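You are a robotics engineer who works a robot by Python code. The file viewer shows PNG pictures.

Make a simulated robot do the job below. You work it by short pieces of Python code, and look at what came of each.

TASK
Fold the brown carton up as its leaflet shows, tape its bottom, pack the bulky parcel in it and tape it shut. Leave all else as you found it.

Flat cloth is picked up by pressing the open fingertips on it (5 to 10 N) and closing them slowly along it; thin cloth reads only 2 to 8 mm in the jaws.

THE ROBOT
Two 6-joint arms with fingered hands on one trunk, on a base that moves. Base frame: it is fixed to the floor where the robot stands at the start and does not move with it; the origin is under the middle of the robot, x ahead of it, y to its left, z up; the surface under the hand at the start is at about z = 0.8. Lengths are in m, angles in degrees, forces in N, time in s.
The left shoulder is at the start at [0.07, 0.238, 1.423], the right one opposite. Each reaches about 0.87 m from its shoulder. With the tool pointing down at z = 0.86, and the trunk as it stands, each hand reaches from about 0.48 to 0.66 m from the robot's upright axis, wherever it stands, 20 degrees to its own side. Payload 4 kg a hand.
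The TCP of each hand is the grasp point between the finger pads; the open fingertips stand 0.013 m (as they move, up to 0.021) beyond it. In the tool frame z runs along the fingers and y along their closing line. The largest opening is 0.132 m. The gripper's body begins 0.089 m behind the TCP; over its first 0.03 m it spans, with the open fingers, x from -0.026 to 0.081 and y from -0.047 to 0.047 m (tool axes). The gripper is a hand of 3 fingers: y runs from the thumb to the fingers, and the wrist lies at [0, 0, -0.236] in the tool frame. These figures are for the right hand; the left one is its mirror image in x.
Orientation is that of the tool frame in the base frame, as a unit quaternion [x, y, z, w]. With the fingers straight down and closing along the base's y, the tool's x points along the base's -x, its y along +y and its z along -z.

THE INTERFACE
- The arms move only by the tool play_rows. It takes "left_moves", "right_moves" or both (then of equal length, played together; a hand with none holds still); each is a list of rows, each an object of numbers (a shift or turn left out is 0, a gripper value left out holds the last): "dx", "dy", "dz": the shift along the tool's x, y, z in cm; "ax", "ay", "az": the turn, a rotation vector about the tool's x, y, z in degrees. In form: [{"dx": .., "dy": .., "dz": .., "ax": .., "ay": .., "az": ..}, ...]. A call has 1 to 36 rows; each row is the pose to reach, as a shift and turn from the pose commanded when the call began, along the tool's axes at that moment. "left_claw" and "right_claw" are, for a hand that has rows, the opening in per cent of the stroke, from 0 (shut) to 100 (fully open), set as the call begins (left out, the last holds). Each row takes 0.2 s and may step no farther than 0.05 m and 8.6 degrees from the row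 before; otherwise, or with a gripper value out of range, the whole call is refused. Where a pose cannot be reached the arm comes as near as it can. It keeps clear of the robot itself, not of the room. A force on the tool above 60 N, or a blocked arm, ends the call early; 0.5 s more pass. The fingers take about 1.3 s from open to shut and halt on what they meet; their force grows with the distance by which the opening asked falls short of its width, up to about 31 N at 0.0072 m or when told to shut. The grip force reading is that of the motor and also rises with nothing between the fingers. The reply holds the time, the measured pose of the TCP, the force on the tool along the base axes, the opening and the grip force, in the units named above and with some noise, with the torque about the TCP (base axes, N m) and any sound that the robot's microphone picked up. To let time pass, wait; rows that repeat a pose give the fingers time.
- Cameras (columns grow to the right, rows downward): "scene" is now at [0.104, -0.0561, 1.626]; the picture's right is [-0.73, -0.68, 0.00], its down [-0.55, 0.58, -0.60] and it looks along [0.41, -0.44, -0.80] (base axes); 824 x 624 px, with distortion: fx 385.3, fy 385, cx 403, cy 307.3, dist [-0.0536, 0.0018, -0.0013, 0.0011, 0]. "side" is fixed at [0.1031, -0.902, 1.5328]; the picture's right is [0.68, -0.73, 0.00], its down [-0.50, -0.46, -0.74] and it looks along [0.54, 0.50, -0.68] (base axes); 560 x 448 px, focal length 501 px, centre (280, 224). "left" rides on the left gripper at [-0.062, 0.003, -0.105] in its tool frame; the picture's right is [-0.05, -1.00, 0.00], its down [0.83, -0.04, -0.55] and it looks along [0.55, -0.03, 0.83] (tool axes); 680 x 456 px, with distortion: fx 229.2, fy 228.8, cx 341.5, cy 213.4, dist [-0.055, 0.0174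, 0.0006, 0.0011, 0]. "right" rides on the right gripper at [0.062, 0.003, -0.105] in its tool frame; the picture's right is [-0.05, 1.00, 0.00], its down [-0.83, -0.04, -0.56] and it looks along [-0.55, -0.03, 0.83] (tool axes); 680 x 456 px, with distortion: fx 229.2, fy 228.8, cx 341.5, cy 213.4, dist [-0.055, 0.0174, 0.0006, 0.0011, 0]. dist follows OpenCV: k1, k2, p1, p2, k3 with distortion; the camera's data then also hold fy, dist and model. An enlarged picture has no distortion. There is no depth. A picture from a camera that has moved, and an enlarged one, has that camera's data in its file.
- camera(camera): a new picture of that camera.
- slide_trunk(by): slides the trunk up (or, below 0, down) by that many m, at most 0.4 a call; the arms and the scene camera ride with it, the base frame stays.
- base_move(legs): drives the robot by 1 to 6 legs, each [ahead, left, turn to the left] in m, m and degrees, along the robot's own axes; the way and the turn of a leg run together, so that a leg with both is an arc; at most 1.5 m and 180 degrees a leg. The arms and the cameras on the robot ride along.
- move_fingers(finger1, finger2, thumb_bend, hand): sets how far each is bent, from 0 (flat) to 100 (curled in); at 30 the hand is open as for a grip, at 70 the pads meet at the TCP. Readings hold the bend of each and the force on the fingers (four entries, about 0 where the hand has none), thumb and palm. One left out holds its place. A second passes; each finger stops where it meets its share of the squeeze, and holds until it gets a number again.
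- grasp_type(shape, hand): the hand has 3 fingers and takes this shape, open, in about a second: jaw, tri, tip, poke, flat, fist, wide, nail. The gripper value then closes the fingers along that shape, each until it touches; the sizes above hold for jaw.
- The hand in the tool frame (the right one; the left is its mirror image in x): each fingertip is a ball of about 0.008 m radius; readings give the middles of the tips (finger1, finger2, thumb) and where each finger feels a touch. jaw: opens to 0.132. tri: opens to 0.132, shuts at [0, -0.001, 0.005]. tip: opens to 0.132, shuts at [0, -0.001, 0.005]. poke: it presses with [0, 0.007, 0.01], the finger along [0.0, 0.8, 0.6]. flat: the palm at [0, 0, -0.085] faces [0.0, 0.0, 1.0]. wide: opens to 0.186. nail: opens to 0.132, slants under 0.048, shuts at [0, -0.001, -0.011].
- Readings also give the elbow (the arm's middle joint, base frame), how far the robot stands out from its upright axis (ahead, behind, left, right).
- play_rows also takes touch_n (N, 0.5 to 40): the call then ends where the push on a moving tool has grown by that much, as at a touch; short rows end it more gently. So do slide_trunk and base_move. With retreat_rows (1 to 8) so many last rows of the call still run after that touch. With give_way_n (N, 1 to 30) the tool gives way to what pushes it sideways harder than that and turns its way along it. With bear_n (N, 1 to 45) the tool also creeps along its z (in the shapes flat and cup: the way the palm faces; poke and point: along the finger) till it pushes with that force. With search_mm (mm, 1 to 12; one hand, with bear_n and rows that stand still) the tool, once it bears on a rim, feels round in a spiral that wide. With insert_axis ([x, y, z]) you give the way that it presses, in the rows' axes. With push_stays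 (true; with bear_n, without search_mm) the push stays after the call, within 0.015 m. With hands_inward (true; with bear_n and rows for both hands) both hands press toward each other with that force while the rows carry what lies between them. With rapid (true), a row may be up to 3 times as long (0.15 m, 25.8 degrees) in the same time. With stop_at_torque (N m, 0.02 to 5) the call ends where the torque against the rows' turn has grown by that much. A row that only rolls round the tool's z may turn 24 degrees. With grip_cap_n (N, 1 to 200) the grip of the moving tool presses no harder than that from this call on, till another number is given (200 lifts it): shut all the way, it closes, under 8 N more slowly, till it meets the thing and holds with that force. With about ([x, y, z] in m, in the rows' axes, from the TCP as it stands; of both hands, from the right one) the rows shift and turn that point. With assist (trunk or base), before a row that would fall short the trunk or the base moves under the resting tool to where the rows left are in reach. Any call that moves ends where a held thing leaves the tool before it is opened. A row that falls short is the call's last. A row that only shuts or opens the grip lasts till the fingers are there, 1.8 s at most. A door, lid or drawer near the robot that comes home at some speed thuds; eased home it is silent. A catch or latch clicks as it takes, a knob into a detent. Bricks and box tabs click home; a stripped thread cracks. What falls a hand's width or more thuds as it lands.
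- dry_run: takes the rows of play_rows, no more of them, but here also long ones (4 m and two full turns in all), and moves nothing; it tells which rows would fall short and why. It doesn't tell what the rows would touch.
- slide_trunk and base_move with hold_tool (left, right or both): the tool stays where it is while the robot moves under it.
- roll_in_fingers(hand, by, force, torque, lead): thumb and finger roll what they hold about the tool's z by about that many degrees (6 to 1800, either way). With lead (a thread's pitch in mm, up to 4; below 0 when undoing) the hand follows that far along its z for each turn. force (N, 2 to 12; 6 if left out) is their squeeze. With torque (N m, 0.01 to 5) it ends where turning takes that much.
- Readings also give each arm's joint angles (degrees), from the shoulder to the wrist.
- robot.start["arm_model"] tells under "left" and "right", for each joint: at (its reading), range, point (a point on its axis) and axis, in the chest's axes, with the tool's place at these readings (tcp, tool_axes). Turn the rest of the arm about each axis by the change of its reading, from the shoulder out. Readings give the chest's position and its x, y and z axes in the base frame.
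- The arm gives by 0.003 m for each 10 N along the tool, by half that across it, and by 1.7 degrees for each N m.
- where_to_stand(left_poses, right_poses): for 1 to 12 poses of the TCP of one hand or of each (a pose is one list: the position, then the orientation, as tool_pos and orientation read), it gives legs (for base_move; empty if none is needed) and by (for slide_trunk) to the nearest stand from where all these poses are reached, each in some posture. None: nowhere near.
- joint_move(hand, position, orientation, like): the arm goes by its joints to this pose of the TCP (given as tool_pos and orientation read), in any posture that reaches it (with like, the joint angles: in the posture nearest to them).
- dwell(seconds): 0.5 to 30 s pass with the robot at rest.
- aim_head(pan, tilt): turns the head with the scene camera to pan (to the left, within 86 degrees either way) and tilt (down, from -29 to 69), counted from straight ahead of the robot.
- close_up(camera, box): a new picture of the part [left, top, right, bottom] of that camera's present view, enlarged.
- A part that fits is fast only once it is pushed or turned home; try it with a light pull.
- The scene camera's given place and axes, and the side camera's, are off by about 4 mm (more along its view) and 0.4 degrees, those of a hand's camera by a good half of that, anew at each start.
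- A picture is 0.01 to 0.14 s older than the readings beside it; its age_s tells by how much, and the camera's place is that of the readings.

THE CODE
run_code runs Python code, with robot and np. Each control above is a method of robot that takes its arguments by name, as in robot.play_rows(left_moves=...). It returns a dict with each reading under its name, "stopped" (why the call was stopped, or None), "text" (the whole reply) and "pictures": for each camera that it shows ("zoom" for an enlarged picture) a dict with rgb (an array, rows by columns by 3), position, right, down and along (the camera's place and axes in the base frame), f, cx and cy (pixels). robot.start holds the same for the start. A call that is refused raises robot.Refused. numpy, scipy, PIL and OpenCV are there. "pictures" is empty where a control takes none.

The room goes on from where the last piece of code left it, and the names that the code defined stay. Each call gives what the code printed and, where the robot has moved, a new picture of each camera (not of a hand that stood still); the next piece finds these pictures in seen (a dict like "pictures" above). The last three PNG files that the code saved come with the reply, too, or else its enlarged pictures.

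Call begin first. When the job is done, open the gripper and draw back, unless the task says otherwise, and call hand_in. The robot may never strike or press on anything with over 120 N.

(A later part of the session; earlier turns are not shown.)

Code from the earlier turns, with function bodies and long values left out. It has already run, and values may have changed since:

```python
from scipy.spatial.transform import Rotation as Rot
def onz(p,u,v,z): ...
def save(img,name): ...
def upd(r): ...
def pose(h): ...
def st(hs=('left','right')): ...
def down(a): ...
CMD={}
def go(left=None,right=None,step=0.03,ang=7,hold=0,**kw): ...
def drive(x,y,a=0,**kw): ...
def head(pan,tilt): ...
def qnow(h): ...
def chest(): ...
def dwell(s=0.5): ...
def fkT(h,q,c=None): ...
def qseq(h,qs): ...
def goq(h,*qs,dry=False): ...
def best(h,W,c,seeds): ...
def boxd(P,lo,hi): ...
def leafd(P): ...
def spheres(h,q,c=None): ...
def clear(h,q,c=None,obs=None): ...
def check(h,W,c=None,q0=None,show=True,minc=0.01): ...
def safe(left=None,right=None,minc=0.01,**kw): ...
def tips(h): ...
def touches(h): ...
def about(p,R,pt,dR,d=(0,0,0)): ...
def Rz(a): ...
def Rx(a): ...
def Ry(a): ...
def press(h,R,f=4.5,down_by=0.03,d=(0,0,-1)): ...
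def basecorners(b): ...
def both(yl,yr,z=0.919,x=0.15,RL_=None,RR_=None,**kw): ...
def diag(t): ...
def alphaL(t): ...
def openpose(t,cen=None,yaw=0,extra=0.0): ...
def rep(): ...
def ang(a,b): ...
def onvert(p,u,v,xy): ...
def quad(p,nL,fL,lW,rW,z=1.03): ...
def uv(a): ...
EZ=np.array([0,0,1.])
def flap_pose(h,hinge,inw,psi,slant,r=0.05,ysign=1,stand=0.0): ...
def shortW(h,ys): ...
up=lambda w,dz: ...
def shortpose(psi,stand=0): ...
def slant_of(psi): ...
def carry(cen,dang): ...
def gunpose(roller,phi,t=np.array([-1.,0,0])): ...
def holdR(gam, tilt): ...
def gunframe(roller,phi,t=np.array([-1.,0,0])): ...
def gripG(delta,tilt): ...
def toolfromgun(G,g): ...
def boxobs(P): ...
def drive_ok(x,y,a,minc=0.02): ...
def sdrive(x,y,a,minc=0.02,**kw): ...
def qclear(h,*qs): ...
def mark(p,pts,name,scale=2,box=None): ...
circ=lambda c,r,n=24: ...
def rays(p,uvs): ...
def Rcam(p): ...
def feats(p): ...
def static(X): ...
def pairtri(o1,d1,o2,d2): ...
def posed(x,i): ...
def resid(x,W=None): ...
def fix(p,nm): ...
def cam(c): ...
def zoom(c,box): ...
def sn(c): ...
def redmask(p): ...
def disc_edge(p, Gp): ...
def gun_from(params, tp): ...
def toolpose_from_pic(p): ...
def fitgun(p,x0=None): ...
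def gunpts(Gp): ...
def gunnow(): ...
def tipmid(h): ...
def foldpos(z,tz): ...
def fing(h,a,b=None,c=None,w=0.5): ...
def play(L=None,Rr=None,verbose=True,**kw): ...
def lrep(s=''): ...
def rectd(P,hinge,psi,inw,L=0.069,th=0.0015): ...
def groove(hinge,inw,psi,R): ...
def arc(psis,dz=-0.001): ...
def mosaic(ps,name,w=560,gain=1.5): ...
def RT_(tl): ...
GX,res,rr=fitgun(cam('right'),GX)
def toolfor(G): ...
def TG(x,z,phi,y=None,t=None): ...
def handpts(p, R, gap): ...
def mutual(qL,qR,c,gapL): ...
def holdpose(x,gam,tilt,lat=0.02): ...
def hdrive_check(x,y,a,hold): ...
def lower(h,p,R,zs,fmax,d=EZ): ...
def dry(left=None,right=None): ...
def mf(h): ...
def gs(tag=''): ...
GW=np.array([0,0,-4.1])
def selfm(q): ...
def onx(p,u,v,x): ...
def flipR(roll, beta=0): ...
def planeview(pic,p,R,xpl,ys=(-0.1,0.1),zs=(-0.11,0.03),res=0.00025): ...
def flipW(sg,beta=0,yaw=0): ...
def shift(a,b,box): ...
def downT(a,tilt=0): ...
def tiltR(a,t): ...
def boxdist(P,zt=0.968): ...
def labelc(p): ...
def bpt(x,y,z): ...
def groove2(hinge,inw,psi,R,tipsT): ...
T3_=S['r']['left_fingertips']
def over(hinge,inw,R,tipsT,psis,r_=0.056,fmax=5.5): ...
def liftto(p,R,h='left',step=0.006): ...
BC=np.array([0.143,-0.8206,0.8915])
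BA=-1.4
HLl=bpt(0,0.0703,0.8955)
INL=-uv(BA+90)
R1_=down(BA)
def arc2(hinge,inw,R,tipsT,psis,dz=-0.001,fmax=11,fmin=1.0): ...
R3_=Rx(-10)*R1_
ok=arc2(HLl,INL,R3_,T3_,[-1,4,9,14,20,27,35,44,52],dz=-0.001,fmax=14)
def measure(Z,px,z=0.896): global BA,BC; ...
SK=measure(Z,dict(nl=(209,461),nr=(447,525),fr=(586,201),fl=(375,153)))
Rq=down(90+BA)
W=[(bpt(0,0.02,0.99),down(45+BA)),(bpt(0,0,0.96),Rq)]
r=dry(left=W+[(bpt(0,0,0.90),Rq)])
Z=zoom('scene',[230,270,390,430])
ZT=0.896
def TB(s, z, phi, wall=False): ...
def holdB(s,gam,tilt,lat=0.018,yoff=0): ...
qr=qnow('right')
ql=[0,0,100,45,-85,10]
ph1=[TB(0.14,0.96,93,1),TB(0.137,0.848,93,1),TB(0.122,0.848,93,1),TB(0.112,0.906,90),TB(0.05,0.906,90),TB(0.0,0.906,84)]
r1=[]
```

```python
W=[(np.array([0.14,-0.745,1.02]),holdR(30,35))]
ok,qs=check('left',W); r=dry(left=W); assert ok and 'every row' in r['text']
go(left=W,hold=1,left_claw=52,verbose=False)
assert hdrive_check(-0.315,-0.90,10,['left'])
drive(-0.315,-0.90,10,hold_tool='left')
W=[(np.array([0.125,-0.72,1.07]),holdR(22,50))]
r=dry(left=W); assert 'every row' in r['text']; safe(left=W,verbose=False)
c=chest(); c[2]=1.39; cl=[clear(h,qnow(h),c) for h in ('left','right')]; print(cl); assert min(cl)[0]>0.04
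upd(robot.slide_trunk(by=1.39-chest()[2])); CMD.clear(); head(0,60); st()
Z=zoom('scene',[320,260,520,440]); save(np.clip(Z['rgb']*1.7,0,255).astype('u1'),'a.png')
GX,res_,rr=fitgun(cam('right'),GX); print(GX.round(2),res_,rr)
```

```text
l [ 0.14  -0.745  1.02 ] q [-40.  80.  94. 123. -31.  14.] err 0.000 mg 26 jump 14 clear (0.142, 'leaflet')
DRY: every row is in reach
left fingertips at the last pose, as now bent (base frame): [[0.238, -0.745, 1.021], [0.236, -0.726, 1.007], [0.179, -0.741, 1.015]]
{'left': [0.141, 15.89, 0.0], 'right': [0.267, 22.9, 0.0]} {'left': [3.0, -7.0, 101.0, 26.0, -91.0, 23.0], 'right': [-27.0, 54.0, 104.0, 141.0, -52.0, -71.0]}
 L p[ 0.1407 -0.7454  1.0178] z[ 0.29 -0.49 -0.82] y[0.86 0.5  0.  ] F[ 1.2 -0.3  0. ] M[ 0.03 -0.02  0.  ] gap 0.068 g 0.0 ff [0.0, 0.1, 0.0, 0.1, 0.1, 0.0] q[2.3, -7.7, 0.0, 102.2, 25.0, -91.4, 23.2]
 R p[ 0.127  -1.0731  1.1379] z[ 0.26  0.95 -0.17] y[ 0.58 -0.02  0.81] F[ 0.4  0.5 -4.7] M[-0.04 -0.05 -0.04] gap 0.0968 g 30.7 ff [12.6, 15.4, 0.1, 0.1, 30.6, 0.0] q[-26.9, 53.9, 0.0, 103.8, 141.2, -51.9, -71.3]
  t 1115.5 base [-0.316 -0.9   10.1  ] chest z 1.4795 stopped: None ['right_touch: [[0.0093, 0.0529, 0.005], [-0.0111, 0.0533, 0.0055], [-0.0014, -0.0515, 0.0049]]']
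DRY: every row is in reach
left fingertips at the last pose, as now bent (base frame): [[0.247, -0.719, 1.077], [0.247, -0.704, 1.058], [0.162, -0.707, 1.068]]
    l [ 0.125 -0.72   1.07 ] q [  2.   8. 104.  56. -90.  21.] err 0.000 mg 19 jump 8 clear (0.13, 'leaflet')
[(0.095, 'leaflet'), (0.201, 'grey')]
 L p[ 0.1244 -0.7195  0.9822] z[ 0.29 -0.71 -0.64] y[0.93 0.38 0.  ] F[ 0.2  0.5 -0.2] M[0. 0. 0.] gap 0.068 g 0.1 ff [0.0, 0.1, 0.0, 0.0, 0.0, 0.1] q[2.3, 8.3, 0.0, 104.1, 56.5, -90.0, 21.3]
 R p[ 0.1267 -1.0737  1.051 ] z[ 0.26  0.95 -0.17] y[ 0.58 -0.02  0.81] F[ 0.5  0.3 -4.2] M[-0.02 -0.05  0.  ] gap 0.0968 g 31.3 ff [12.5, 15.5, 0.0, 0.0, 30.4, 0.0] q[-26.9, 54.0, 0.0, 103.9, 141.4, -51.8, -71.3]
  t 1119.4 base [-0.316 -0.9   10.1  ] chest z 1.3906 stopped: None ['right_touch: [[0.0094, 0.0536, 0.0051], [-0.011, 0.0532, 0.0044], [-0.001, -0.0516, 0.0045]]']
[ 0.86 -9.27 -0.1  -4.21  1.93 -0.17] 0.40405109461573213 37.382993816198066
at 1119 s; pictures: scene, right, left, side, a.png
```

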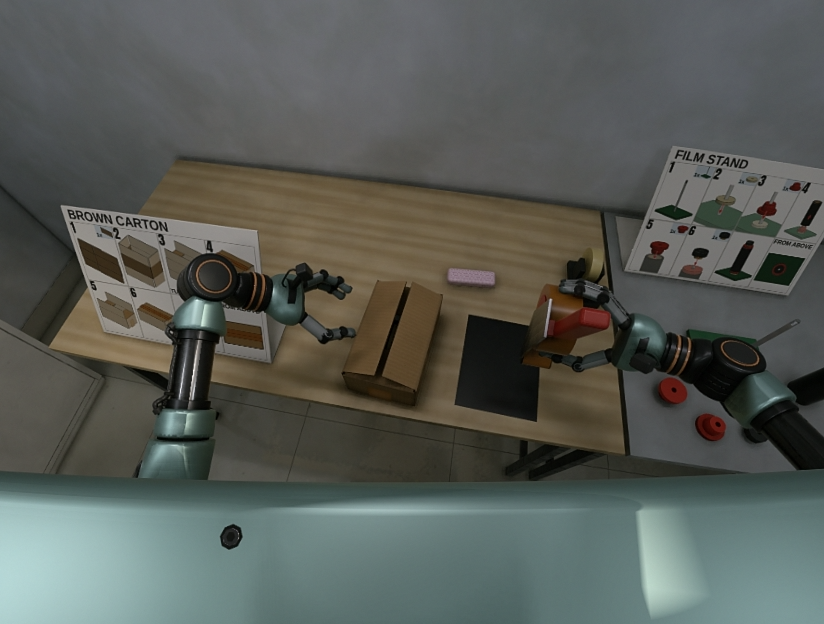

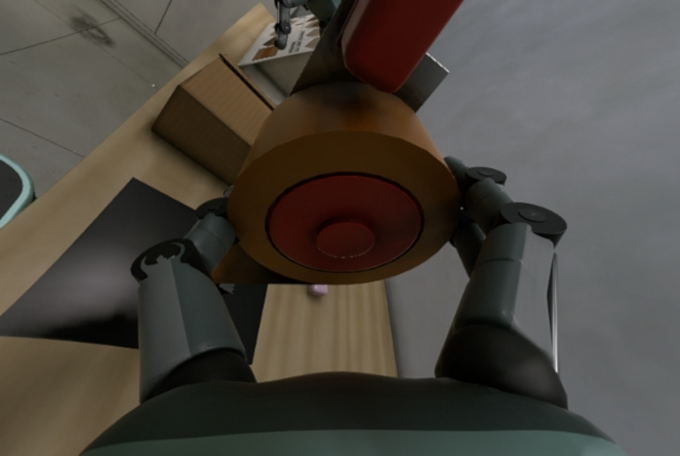

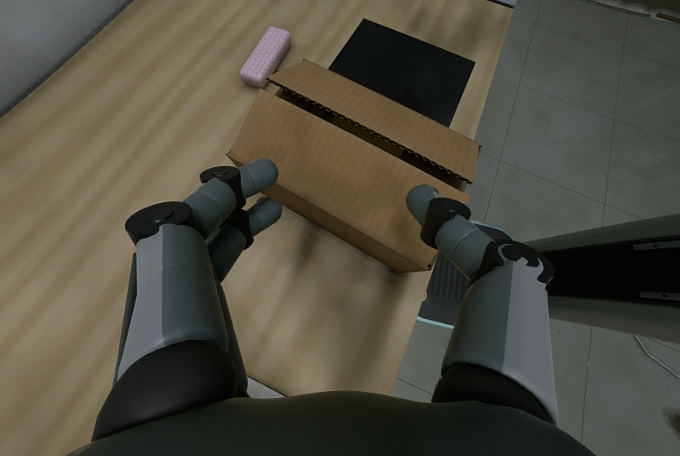

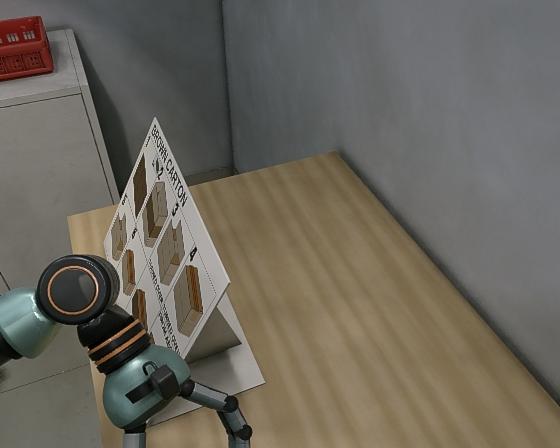

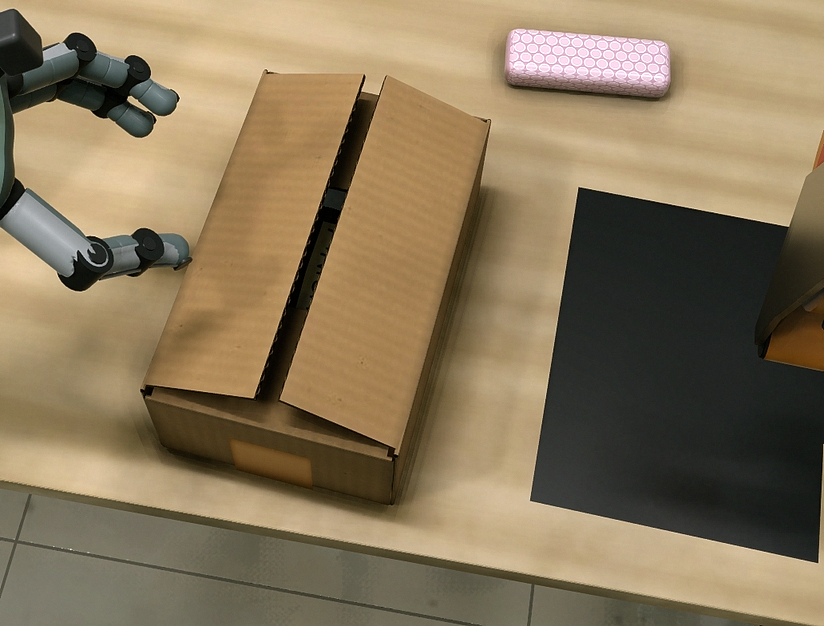

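```python
SK=measure(Z,dict(nl=(141,390),nr=(397,457),fr=(491,119),fl=(264,70)))
W=[toolfor(gunframe([0.22,-0.95,0.965],85,-uv(SK))),TB(0.15,0.955,93,1)]
path=[TB(0.137,0.848,93,1),TB(0.122,0.848,93,1),TB(0.122,0.895,93,1),TB(0.112,0.906,90),TB(0.05,0.906,90),TB(0.0,0.906,84)]
check('right',W+path); r=dry(right=W+path); assert 'every row' in r['text']
go(right=W,step=0.02,hold=3,verbose=False); gs()
Z=zoom('scene',[330,130,530,330]); mark(Z,gunpts(gunnow()),'a.png',scale=1)
```

```text
nl [ 0.0372 -0.7224  0.896 ]
nr [ 0.0243 -0.8664  0.896 ]
fr [ 0.2441 -0.8901  0.896 ]
fl [ 0.2556 -0.7453  0.896 ]
centre [ 0.1403 -0.806   0.896 ] angle -6.1 end-wall normal -4.8 size 0.22037649636761805 0.14487907103723333
    r [ 0.265 -0.957  1.078] q [ 10.  22.  87.  99. -69. -29.] err 0.000 mg 29 jump 7 clear (0.164, 'disp')
    r [ 0.35  -0.83   1.061] q [ 31.   3.  58.  82. -69. -29.] err 0.000 mg 26 jump 5 clear (0.163, 'disp')
    r [ 0.337 -0.829  0.954] q [ 39.   2.  25.  91. -67. -57.] err 0.000 mg 23 jump 10 clear (0.1, 'disp')
    r [ 0.322 -0.827  0.954] q [ 32.   2.  37.  89. -67. -51.] err 0.000 mg 25 jump 12 clear (0.105, 'disp')
    r [ 0.322 -0.827  1.001] q [ 27.   2.  54.  84. -68. -38.] err 0.000 mg 25 jump 7 clear (0.114, 'disp')
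    r [ 0.306 -0.827  1.015] q [ 21.   2.  65.  82. -66. -35.] err 0.000 mg 25 jump 6 clear (0.142, 'disp')
    r [ 0.244 -0.82   1.015] q [ 10.  -1.  81.  78. -66. -30.] err 0.000 mg 22 jump 5 clear (0.158, 'disp')
    r [ 0.183 -0.814  1.02 ] q [ -2.  -4.  95.  75. -66. -34.] err 0.000 mg 19 jump 4 clear (0.183, 'table')
DRY: every row is in reach
right fingertips at the last pose, as now bent (base frame): [[0.255, -0.83, 1.066], [0.266, -0.843, 1.048], [0.187, -0.791, 0.981]]
 roller [ 0.2903 -0.8237  0.9539] phi 92.6 FR [ 0.   0.2 -0.1] MR [-0.02 -0.01 -0.02] FL [0.3 0.  0. ] ffL [0.1, 0.0, 0.1, 0.0, 0.0, 0.1]
at 1124 s; pictures: scene, right, side, a.png
```

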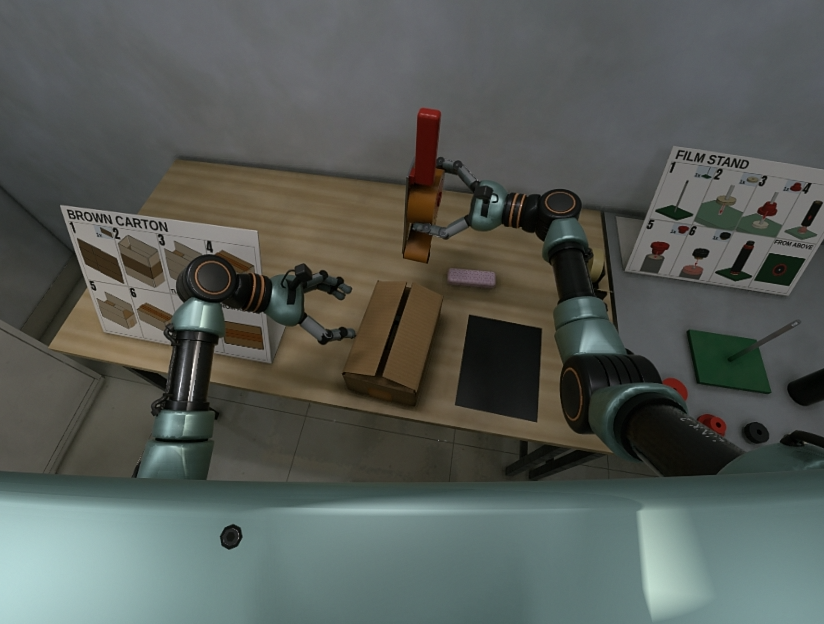

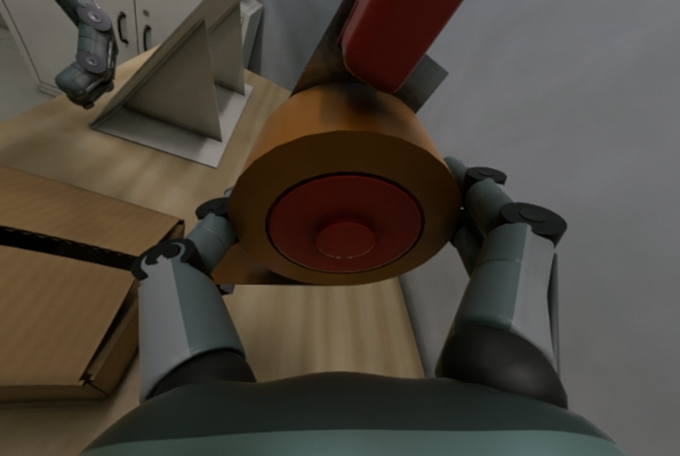

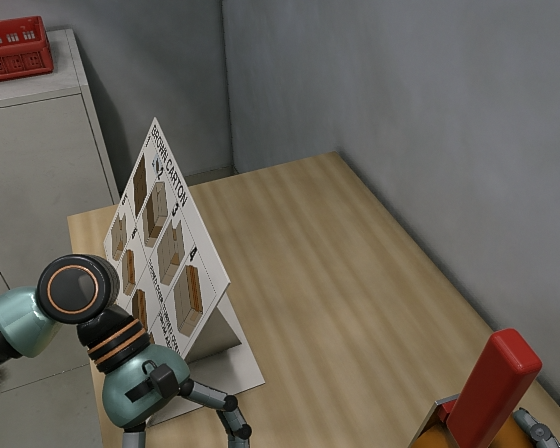

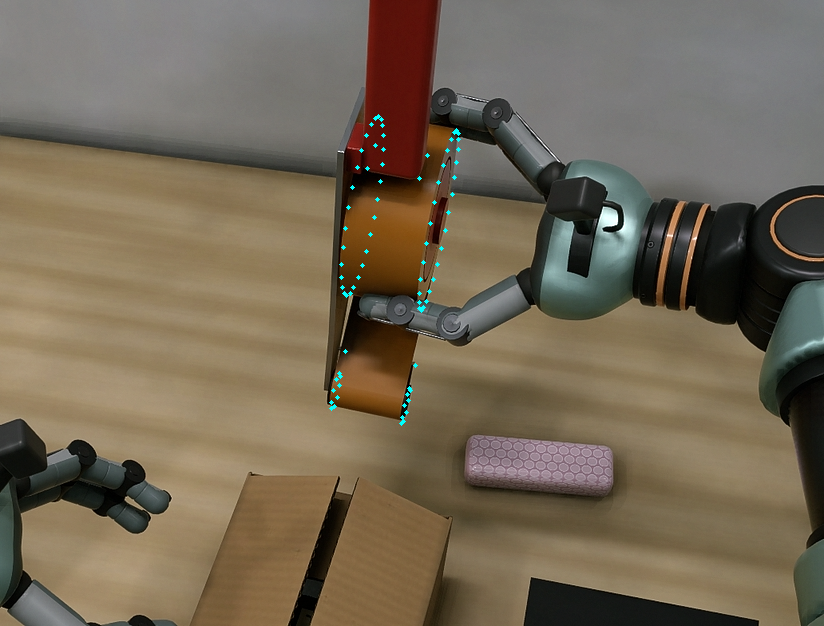

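```python
pH,RH=holdB(-0.034,25,57)
W=[(pH+[0,0.03,0.06],RH),(pH+EZ*0.035,RH)]
r=dry(left=W+[(pH-EZ*0.006,RH)]); assert 'every row' in r['text']
safe(left=W,step=0.02,hold=2); print(tips('left').round(4))
assert np.linalg.norm(pose('left')[0]-W[-1][0])<0.005
lower('left',pH,RH,[0.02,0.01,0.004,0.0,-0.002,-0.0035,-0.005,-0.006,-0.007],13.5)
print(tips('left').round(4))
Z=zoom('scene',[310,260,490,420]); save(np.clip(Z['rgb']*1.5,0,255).astype('u1'),'a.png')
```

```text
DRY: every row is in reach
left fingertips at the last pose, as now bent (base frame): [[0.193, -0.789, 0.916], [0.196, -0.776, 0.897], [0.11, -0.774, 0.898]]
    l [ 0.106 -0.772  0.971] q [ -5.   1. 106.  56. -86.   9.] err 0.000 mg 24 jump 4 clear (0.103, 'leaflet')
    l [ 0.106 -0.802  0.946] q [ -6.  -5. 102.  50. -84.   5.] err 0.000 mg 18 jump 3 clear (0.127, 'leaflet')
 L p[ 0.1059 -0.8037  0.9444] z[ 0.33 -0.77 -0.55] y[0.94 0.32 0.1 ] F[-0.4  0.   0.7] M[-0.01  0.   -0.01] gap 0.068 g 0.1 ff [0.0, 0.0, 0.0, 0.0, 0.0, 0.0] q[-6.0, -5.0, 0.0, 102.8, 50.3, -83.9, 4.8]
  t 1126.1 base [-0.316 -0.9   10.1  ] chest z 1.3892 stopped: None ['left_mean force: [-0.15, -0.07, 0.14]', 'right_mean force: [-0.31, 0.21, -4.51]', 'right_touch: [[0.0098, 0.0529, 0.0049], [-0.0104, 0.0532, 0.0046], [-0.0001, -0.0508, 0.0055]]', "left joints allow a turn about the tool's z of: [170.0, -160.0]"]
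[[ 0.1482 -0.8006  0.956 ]
 [ 0.1455 -0.7882  0.9362]
 [ 0.0667 -0.8206  0.9378]]
0.02 [ 0.1055 -0.8013  0.9318] [-0.1  0.2  0.8] [0.0, 0.9, 0.0, 0.1, 0.1, 0.0]
0.01 [ 0.1057 -0.8022  0.9246] [-0.2  0.5  3.8] [0.1, 1.2, 0.0, 0.0, 1.9, 0.0]
0.004 [ 0.106  -0.8022  0.9183] [-0.5 -0.3  5.2] [0.0, 2.5, 0.0, 0.1, 2.8, 0.0]
0.0 [ 0.106  -0.8031  0.915 ] [-0.9  0.1  6.3] [0.0, 2.0, 0.0, 0.0, 3.7, 0.0]
-0.002 [ 0.1052 -0.8033  0.9133] [-1.2  0.2  6.6] [0.1, 3.0, 0.1, 0.0, 3.5, 0.0]
-0.0035 [ 0.1055 -0.8032  0.9115] [-0.8 -0.7  7.4] [0.0, 3.0, 0.0, 0.1, 4.1, 0.1]
-0.005 [ 0.1053 -0.8033  0.911 ] [-0.   0.3  8.4] [0.0, 3.2, 0.0, 0.0, 5.3, 0.0]
-0.006 [ 0.1042 -0.8025  0.9098] [ 0.4  1.  10.9] [0.0, 3.2, 0.0, 0.0, 7.5, 0.1]
-0.007 [ 0.1041 -0.8023  0.9099] [-0.6  1.  11.2] [0.1, 5.1, 0.1, 0.0, 8.5, 0.0]
[[ 0.1463 -0.7992  0.9217]
 [ 0.1446 -0.7867  0.901 ]
 [ 0.0645 -0.819   0.9036]]
at 1137 s; pictures: scene, left, side, a.png
```

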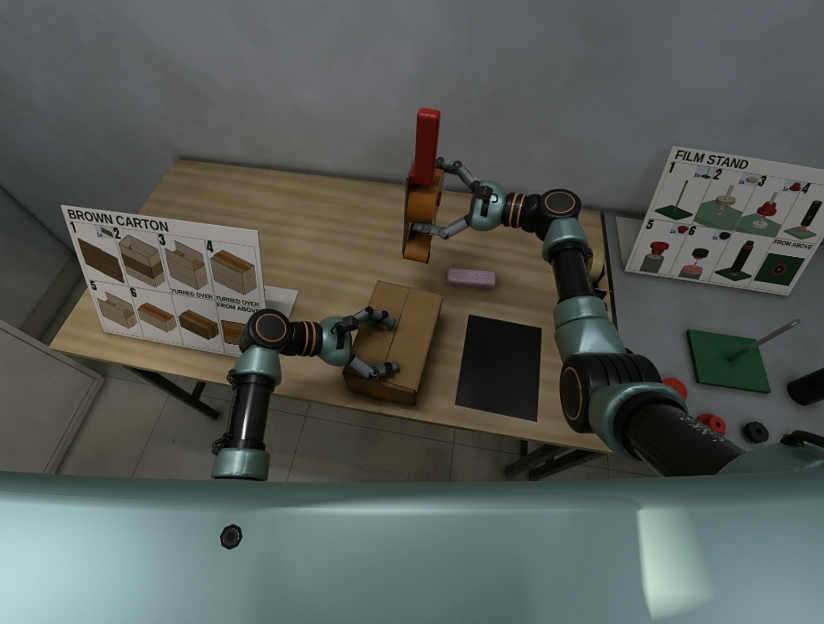

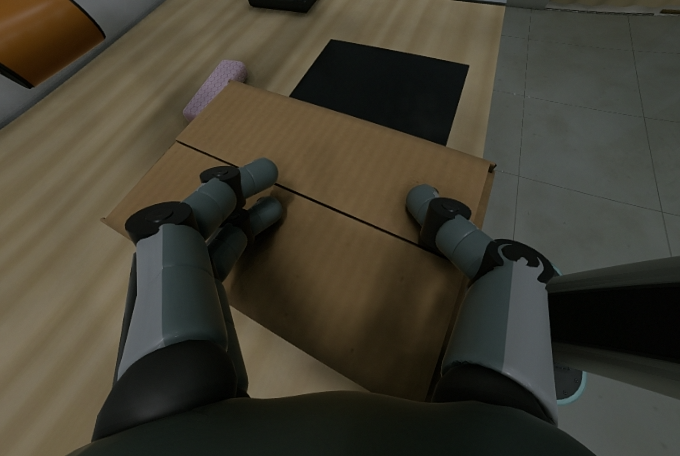

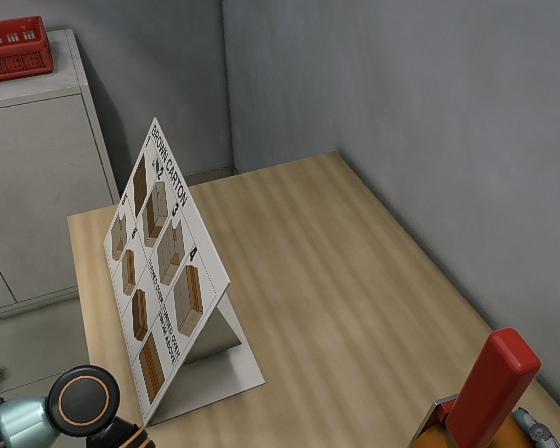

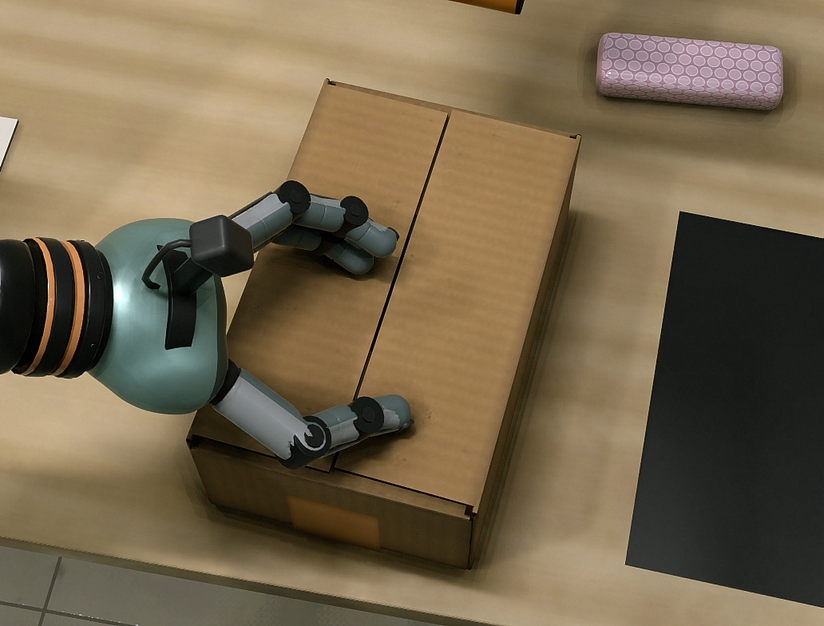

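```python
lower('left',pH,RH,[-0.008],13.5)
safe(right=[TB(0.138,0.92,93,1),TB(0.135,0.847,93,1)],step=0.012,hold=3,verbose=False); gs()
U=np.r_[uv(BA)[:2],0]
for s in (0.130,0.128,0.1265,0.125,0.1235,0.122,0.1205,0.119):
    go(right=TB(s,0.847,93,1),step=0.002,hold=3,verbose=False); gs(s)
    if (mf('right')-GW)@U>3.6: break
sc_=s
```

```text
-0.008 [ 0.1042 -0.8022  0.9099] [-0.6  1.6 13.9] [0.0, 2.5, 0.0, 0.0, 11.0, 0.1]
    r [ 0.338 -0.829  1.026] q [ 29.   3.  55.  83. -68. -34.] err 0.000 mg 26 jump 2 clear (0.149, 'disp')
    r [ 0.335 -0.829  0.953] q [ 37.   2.  28.  91. -67. -55.] err 0.000 mg 25 jump 10 clear (0.1, 'disp')
 roller [ 0.2743 -0.8208  0.8462] phi 93.1 FR [ 0. -0. -0.] MR [-0.06 -0.05  0.  ] FL [-1.2  0.9 13.5] ffL [0.1, 4.2, 0.0, 0.0, 9.1, 0.0]  
0.13 roller [ 0.2699 -0.8208  0.8481] phi 93.1 FR [-0.  -0.2  0.1] MR [-0.04 -0.03  0.  ] FL [-0.7  0.3 12.9] ffL [0.0, 3.0, 0.0, 0.0, 9.5, 0.0]  
0.128 roller [ 0.2693 -0.8201  0.8471] phi 93.1 FR [-0.   0.4  0.3] MR [-0.    0.01  0.04] FL [-1.   0.9 13.2] ffL [0.0, 4.4, 0.1, 0.0, 8.8, 0.0]  
0.1265 roller [ 0.2656 -0.8205  0.8464] phi 93.1 FR [-0.1  0.  -0.1] MR [-0.   -0.04  0.04] FL [-0.7  1.6 13.5] ffL [0.1, 3.6, 0.1, 0.1, 9.7, 0.0]  
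0.125 roller [ 0.2651 -0.8197  0.8478] phi 92.9 FR [ 0.4 -0.1  0.2] MR [-0.04 -0.04 -0.03] FL [-0.5  1.  13.3] ffL [0.0, 3.8, 0.1, 0.0, 9.3, 0.0]  
0.1235 roller [ 0.2651 -0.8194  0.8465] phi 92.4 FR [ 2.5 -0.3 -0.1] MR [-0.03 -0.3   0.04] FL [-1.4  0.9 13.7] ffL [0.0, 4.0, 0.1, 0.0, 9.5, 0.0]  
0.122 roller [ 0.2644 -0.8203  0.847 ] phi 92.4 FR [ 4.3 -0.4  0.6] MR [-0.07 -0.43  0.02] FL [-1.6  0.7 13.5] ffL [0.1, 4.3, 0.1, 0.1, 9.2, 0.1]  ['heard: rip']
at 1148 s; pictures: scene, right, side
```

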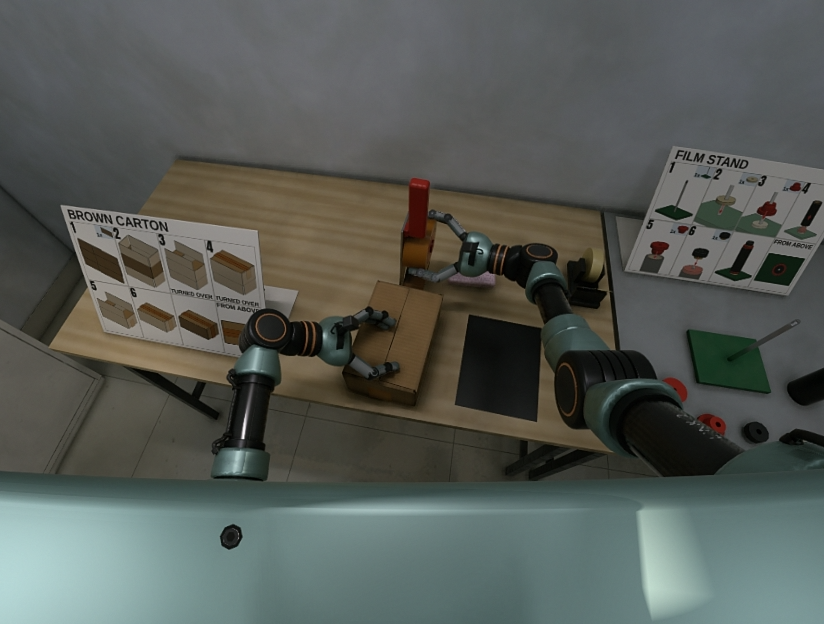

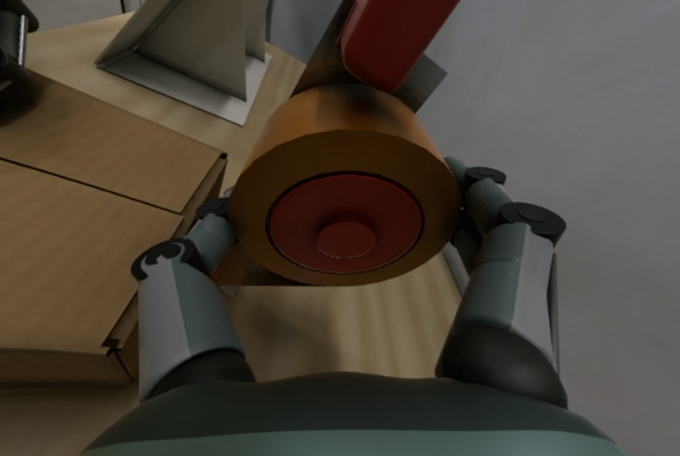

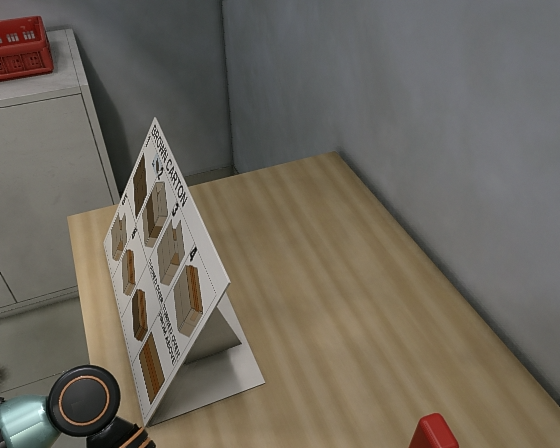

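```python
for z in (0.856,0.865,0.874,0.883,0.891):
    go(right=TB(sc_,z,93,1),step=0.002,hold=2,verbose=False); gs((z,round(sc_,4)))
    f=(mf('right')-GW)@U; sc_+=np.clip((f-4.0)*0.0003,-0.001,0.001)
dr=0; s0=sc_-0.0115; z0=0.893
for th in (20,40,60,78,90):
    a=np.radians(th); r_=0.0115+0.0008*th/90+dr
    go(right=TB(s0+r_*np.cos(a),z0+r_*np.sin(a),93-3*th/90,th<50),step=0.002,hold=2,verbose=False); gs('arc%d %.4f'%(th,dr))
    f=(mf('right')-GW)@(U*np.cos(a)+EZ*np.sin(a)); dr+=np.clip((f-4.0)*0.0003,-0.001,0.001)
zc=z0+0.0123+dr
for s in (0.104,0.095,0.083,0.07,0.058,0.046):
    go(right=TB(s,zc,90),step=0.003,hold=2,verbose=False); gs((s,round(zc,4)))
    f=(mf('right')-GW)[2]; zc+=np.clip((f-8)*0.00025,-0.0012,0.001)
Z=zoom('scene',[330,220,490,380]); save(np.clip(Z['rgb']*1.5,0,255).astype('u1'),'a.png')
```

```text
(0.856, 0.122) roller [ 0.2645 -0.8191  0.8557] phi 92.3 FR [ 3.8 -0.3 -0.4] MR [-0.08 -0.42  0.03] FL [-1.2  1.3 14. ] ffL [0.1, 4.1, 0.1, 0.1, 9.7, 0.0]  
(0.865, np.float64(0.1219)) roller [ 0.2648 -0.8193  0.8647] phi 92.3 FR [ 3.9 -0.6 -0.2] MR [-0.07 -0.43 -0.01] FL [-1.4  1.3 14.4] ffL [0.0, 4.8, 0.1, 0.1, 9.2, 0.1]  ['heard: snap, rip']
(0.874, np.float64(0.1219)) roller [ 0.2646 -0.8184  0.8737] phi 92.3 FR [ 4.1 -0.  -0.3] MR [-0.08 -0.44  0.01] FL [-1.3  1.3 14.1] ffL [0.1, 4.3, 0.1, 0.1, 9.6, 0.1]  
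(0.883, np.float64(0.1219)) roller [ 0.2643 -0.8186  0.8833] phi 92.3 FR [ 3.8 -0.4  0.2] MR [-0.07 -0.46  0.04] FL [-1.7  0.5 13.6] ffL [0.0, 4.6, 0.1, 0.1, 9.2, 0.1]  ['heard: rip']
(0.891, np.float64(0.1219)) roller [ 0.2641 -0.8187  0.889 ] phi 92.2 FR [ 3.7  0.1 -0. ] MR [-0.07 -0.44 -0.02] FL [-1.9  1.4 13.7] ffL [0.0, 4.1, 0.0, 0.0, 10.3, 0.0]  
arc20 0.0000 roller [ 0.2616 -0.8196  0.897 ] phi 92.0 FR [1.5 0.1 1.7] MR [-0.01 -0.1   0.  ] FL [-0.9  0.3 12.6] ffL [0.0, 3.9, 0.1, 0.1, 9.2, 0.1]  
arc40 -0.0006 roller [ 0.2604 -0.8173  0.9007] phi 91.3 FR [ 0.1 -0.4  1. ] MR [0. 0. 0.] FL [-0.5  0.7 13.2] ffL [0.1, 3.8, 0.1, 0.1, 9.2, 0.0]  
arc60 -0.0016 roller [ 0.2586 -0.8182  0.9032] phi 90.5 FR [ 2.3 -0.   1.8] MR [-0.05 -0.21  0.01] FL [-0.7  0.8 13. ] ffL [0.0, 4.7, 0.1, 0.0, 8.4, 0.0]  
arc78 -0.0019 roller [ 0.2549 -0.8168  0.9048] phi 90.1 FR [ 2.9 -0.3  4.5] MR [-0.05 -0.12  0.02] FL [-0.8  1.7 13.4] ffL [0.1, 4.7, 0.1, 0.0, 7.7, 0.1]  ['heard: rip']
arc90 -0.0017 roller [ 0.2512 -0.8189  0.9059] phi 90.2 FR [ 2.3 -0.4  6. ] MR [ 0.01  0.1  -0.01] FL [-0.5  1.  12.7] ffL [0.1, 3.6, 0.1, 0.0, 9.0, 0.0]  
(0.104, np.float64(0.9042)) roller [ 0.2435 -0.8173  0.9053] phi 90.5 FR [ 0.6 -0.4  6.1] MR [0.01 0.29 0.  ] FL [-0.1  0.7 12.6] ffL [0.0, 3.5, 0.0, 0.1, 9.1, 0.0]  
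(0.095, np.float64(0.9038)) roller [ 0.2344 -0.8175  0.9058] phi 90.7 FR [ 0.4 -0.3  7.2] MR [ 0.01  0.29 -0.01] FL [ 0.4  0.7 12.3] ffL [0.0, 2.8, 0.0, 0.0, 10.0, 0.0]  
(0.083, np.float64(0.9036)) roller [ 0.2208 -0.8141  0.9058] phi 90.6 FR [ 0.9 -0.4  6.9] MR [ 0.05  0.28 -0.01] FL [-0.   1.  12.5] ffL [0.0, 4.3, 0.1, 0.0, 8.5, 0.0]  ['heard: rip']
(0.07, np.float64(0.9033)) roller [ 0.2094 -0.8146  0.906 ] phi 90.7 FR [0.9 0.  7.1] MR [0.   0.26 0.  ] FL [ 0.1  0.5 11.6] ffL [0.1, 3.6, 0.1, 0.0, 8.5, 0.0]  ['heard: rip']
(0.058, np.float64(0.9031)) roller [ 0.1975 -0.8119  0.9075] phi 90.8 FR [ 0.7 -0.3  7.5] MR [ 0.06  0.28 -0.01] FL [-0.3  0.3 13. ] ffL [0.0, 3.7, 0.0, 0.1, 8.7, 0.0]  
(0.046, np.float64(0.9029)) roller [ 0.1864 -0.8111  0.906 ] phi 90.5 FR [1.1 0.5 7.9] MR [ 0.01  0.32 -0.01] FL [ 0.1  0.6 12.4] ffL [0.0, 3.5, 0.0, 0.0, 8.6, 0.1]  ['heard: rip']
at 1170 s; pictures: scene, right, side, a.png
```

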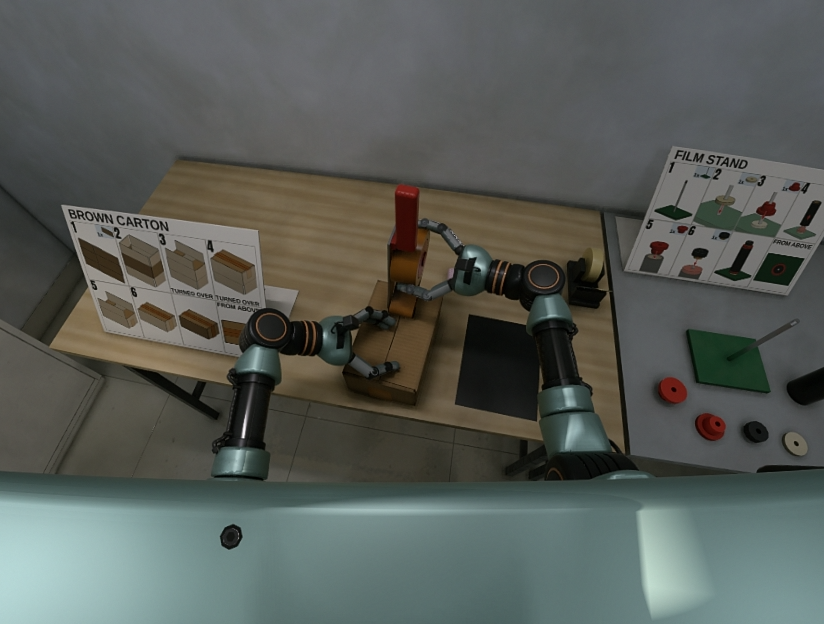

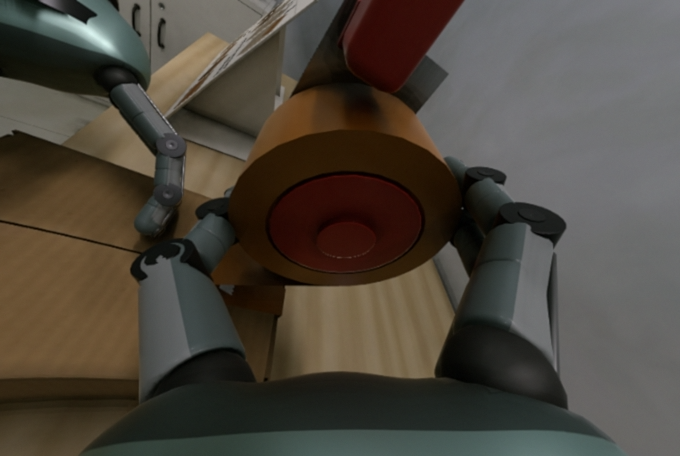

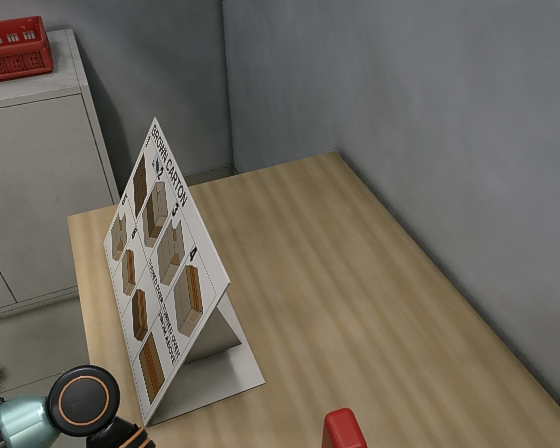

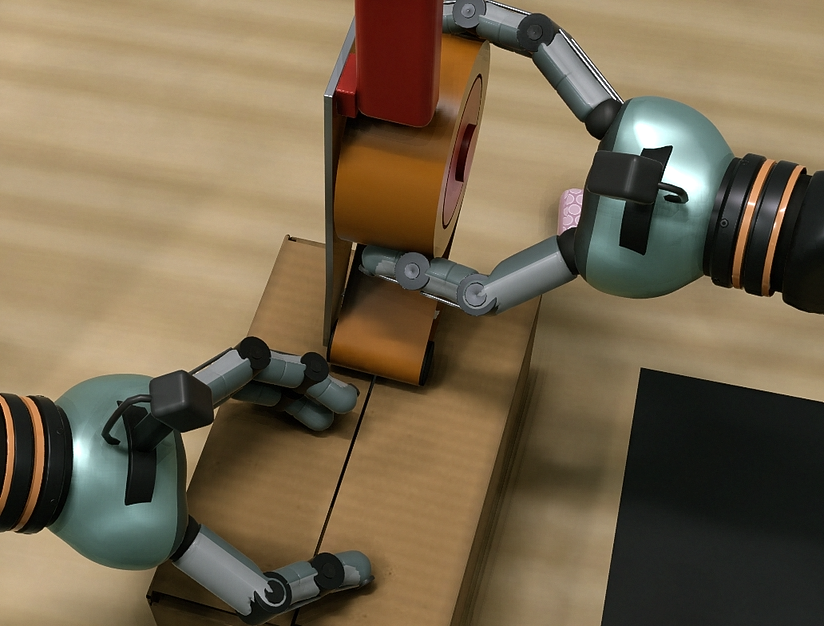

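```python
p,R=pose('left')
liftto(p+[0,0.001,0.012],R,step=0.004); liftto(p+[-0.005,0.035,0.04],R,step=0.008); gs('lifted')
W=[(np.array([0.10,-0.705,0.985]),Rz(BA)*holdR(20,48))]
r=dry(left=W); assert 'every row' in r['text']; safe(left=W,hold=1,verbose=False)
for s,ph in ((0.032,89),(0.017,87),(0.002,84)):
    go(right=TB(s,zc,ph),step=0.003,hold=2,verbose=False); gs((s,round(zc,4)))
    f=(mf('right')-GW)[2]; zc+=np.clip((f-7)*0.00025,-0.0012,0.001)
qr=qnow('right'); ql=qnow('left')
ph2=[TB(0.0,0.904,84),TB(-0.07,0.904,40),TB(-0.11,0.904,26),TB(-0.122,0.835,25,1),TB(-0.122,0.835,52,1)]
r2=[]
for x in (-0.46,-0.43,-0.40):
  for y in (-0.88,-0.85,-0.82,-0.79):
    c=[x,y,chest()[2],10]; b2=best('right',ph2,c,[qr])
    if not b2: continue
    for tilt in (45,52):
        p,R=holdB(0.02,10,tilt,yoff=0.015); bl=best('left',[pose('left'),(p+EZ*0.04,R),(p,R)],c,[ql])
        if bl: r2.append((c[:2],tilt,b2[0],min(selfm(q) for q in b2[1]),bl[0],min(selfm(q) for q in bl[1]),min(q[2] for q in bl[1]),min(clear('left',q,c)[0] for q in bl[1]),min(clear('right',q,c)[0] for q in b2[1])))
[print(r[:2],np.round(r[2:],3)) for r in sorted(r2,key=lambda r:min(r[2],r[3]+3,r[4],r[5]+3,r[6]-20,r[7]*250),reverse=True)[:6]];
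```

```text
lifted roller [ 0.1865 -0.8112  0.9059] phi 90.6 FR [ 0.1 -0.   7.7] MR [0.06 0.41 0.04] FL [-1.6  0.3  0.6] ffL [0.0, 0.0, 0.1, 0.0, 0.0, 0.0]  
DRY: every row is in reach
left fingertips at the last pose, as now bent (base frame): [[0.228, -0.704, 0.992], [0.231, -0.689, 0.973], [0.146, -0.679, 0.983]]
    l [ 0.1   -0.705  0.985] q [  4.  11. 103.  60. -97.  17.] err 0.000 mg 18 jump 4 clear (0.094, 'leaflet')
(0.032, np.float64(0.9029)) roller [ 0.1713 -0.8091  0.905 ] phi 89.5 FR [0.9 0.3 9.2] MR [ 0.03  0.37 -0.07] FL [ 0.3  0.1 -0.3] ffL [0.0, 0.1, 0.0, 0.0, 0.0, 0.0]  ['heard: rip']
(0.017, np.float64(0.9035)) roller [ 0.1563 -0.8066  0.9059] phi 87.7 FR [ 0.4 -0.6  8.4] MR [0.05 0.31 0.03] FL [ 0.  -0.2  0. ] ffL [0.0, 0.0, 0.0, 0.1, 0.0, 0.0]  ['heard: rip']
(0.002, np.float64(0.9038)) roller [ 0.1424 -0.8051  0.9059] phi 84.6 FR [ 0.2 -0.   7.7] MR [ 0.01  0.25 -0.02] FL [ 0.   0.3 -0.1] ffL [0.0, 0.0, 0.0, 0.1, 0.1, 0.0]  ['heard: rip']
([-0.4, -0.82], 52) [23.506  7.708  9.158  6.69  45.63   0.039  0.11 ]
([-0.43, -0.82], 45) [24.263  8.628  7.435  7.435 33.526  0.061  0.11 ]
([-0.4, -0.82], 45) [23.506  7.708  6.351  3.699 50.649  0.061  0.11 ]
([-0.43, -0.85], 45) [18.861  3.131 10.464 10.464 35.288  0.061  0.11 ]
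([-0.43, -0.85], 52) [18.861  3.131 12.928 12.928 25.241  0.039  0.11 ]
([-0.4, -0.79], 52) [28.161 12.344  5.954  1.905 44.085  0.039  0.11 ]
at 1181 s; pictures: scene, right, left, side
```

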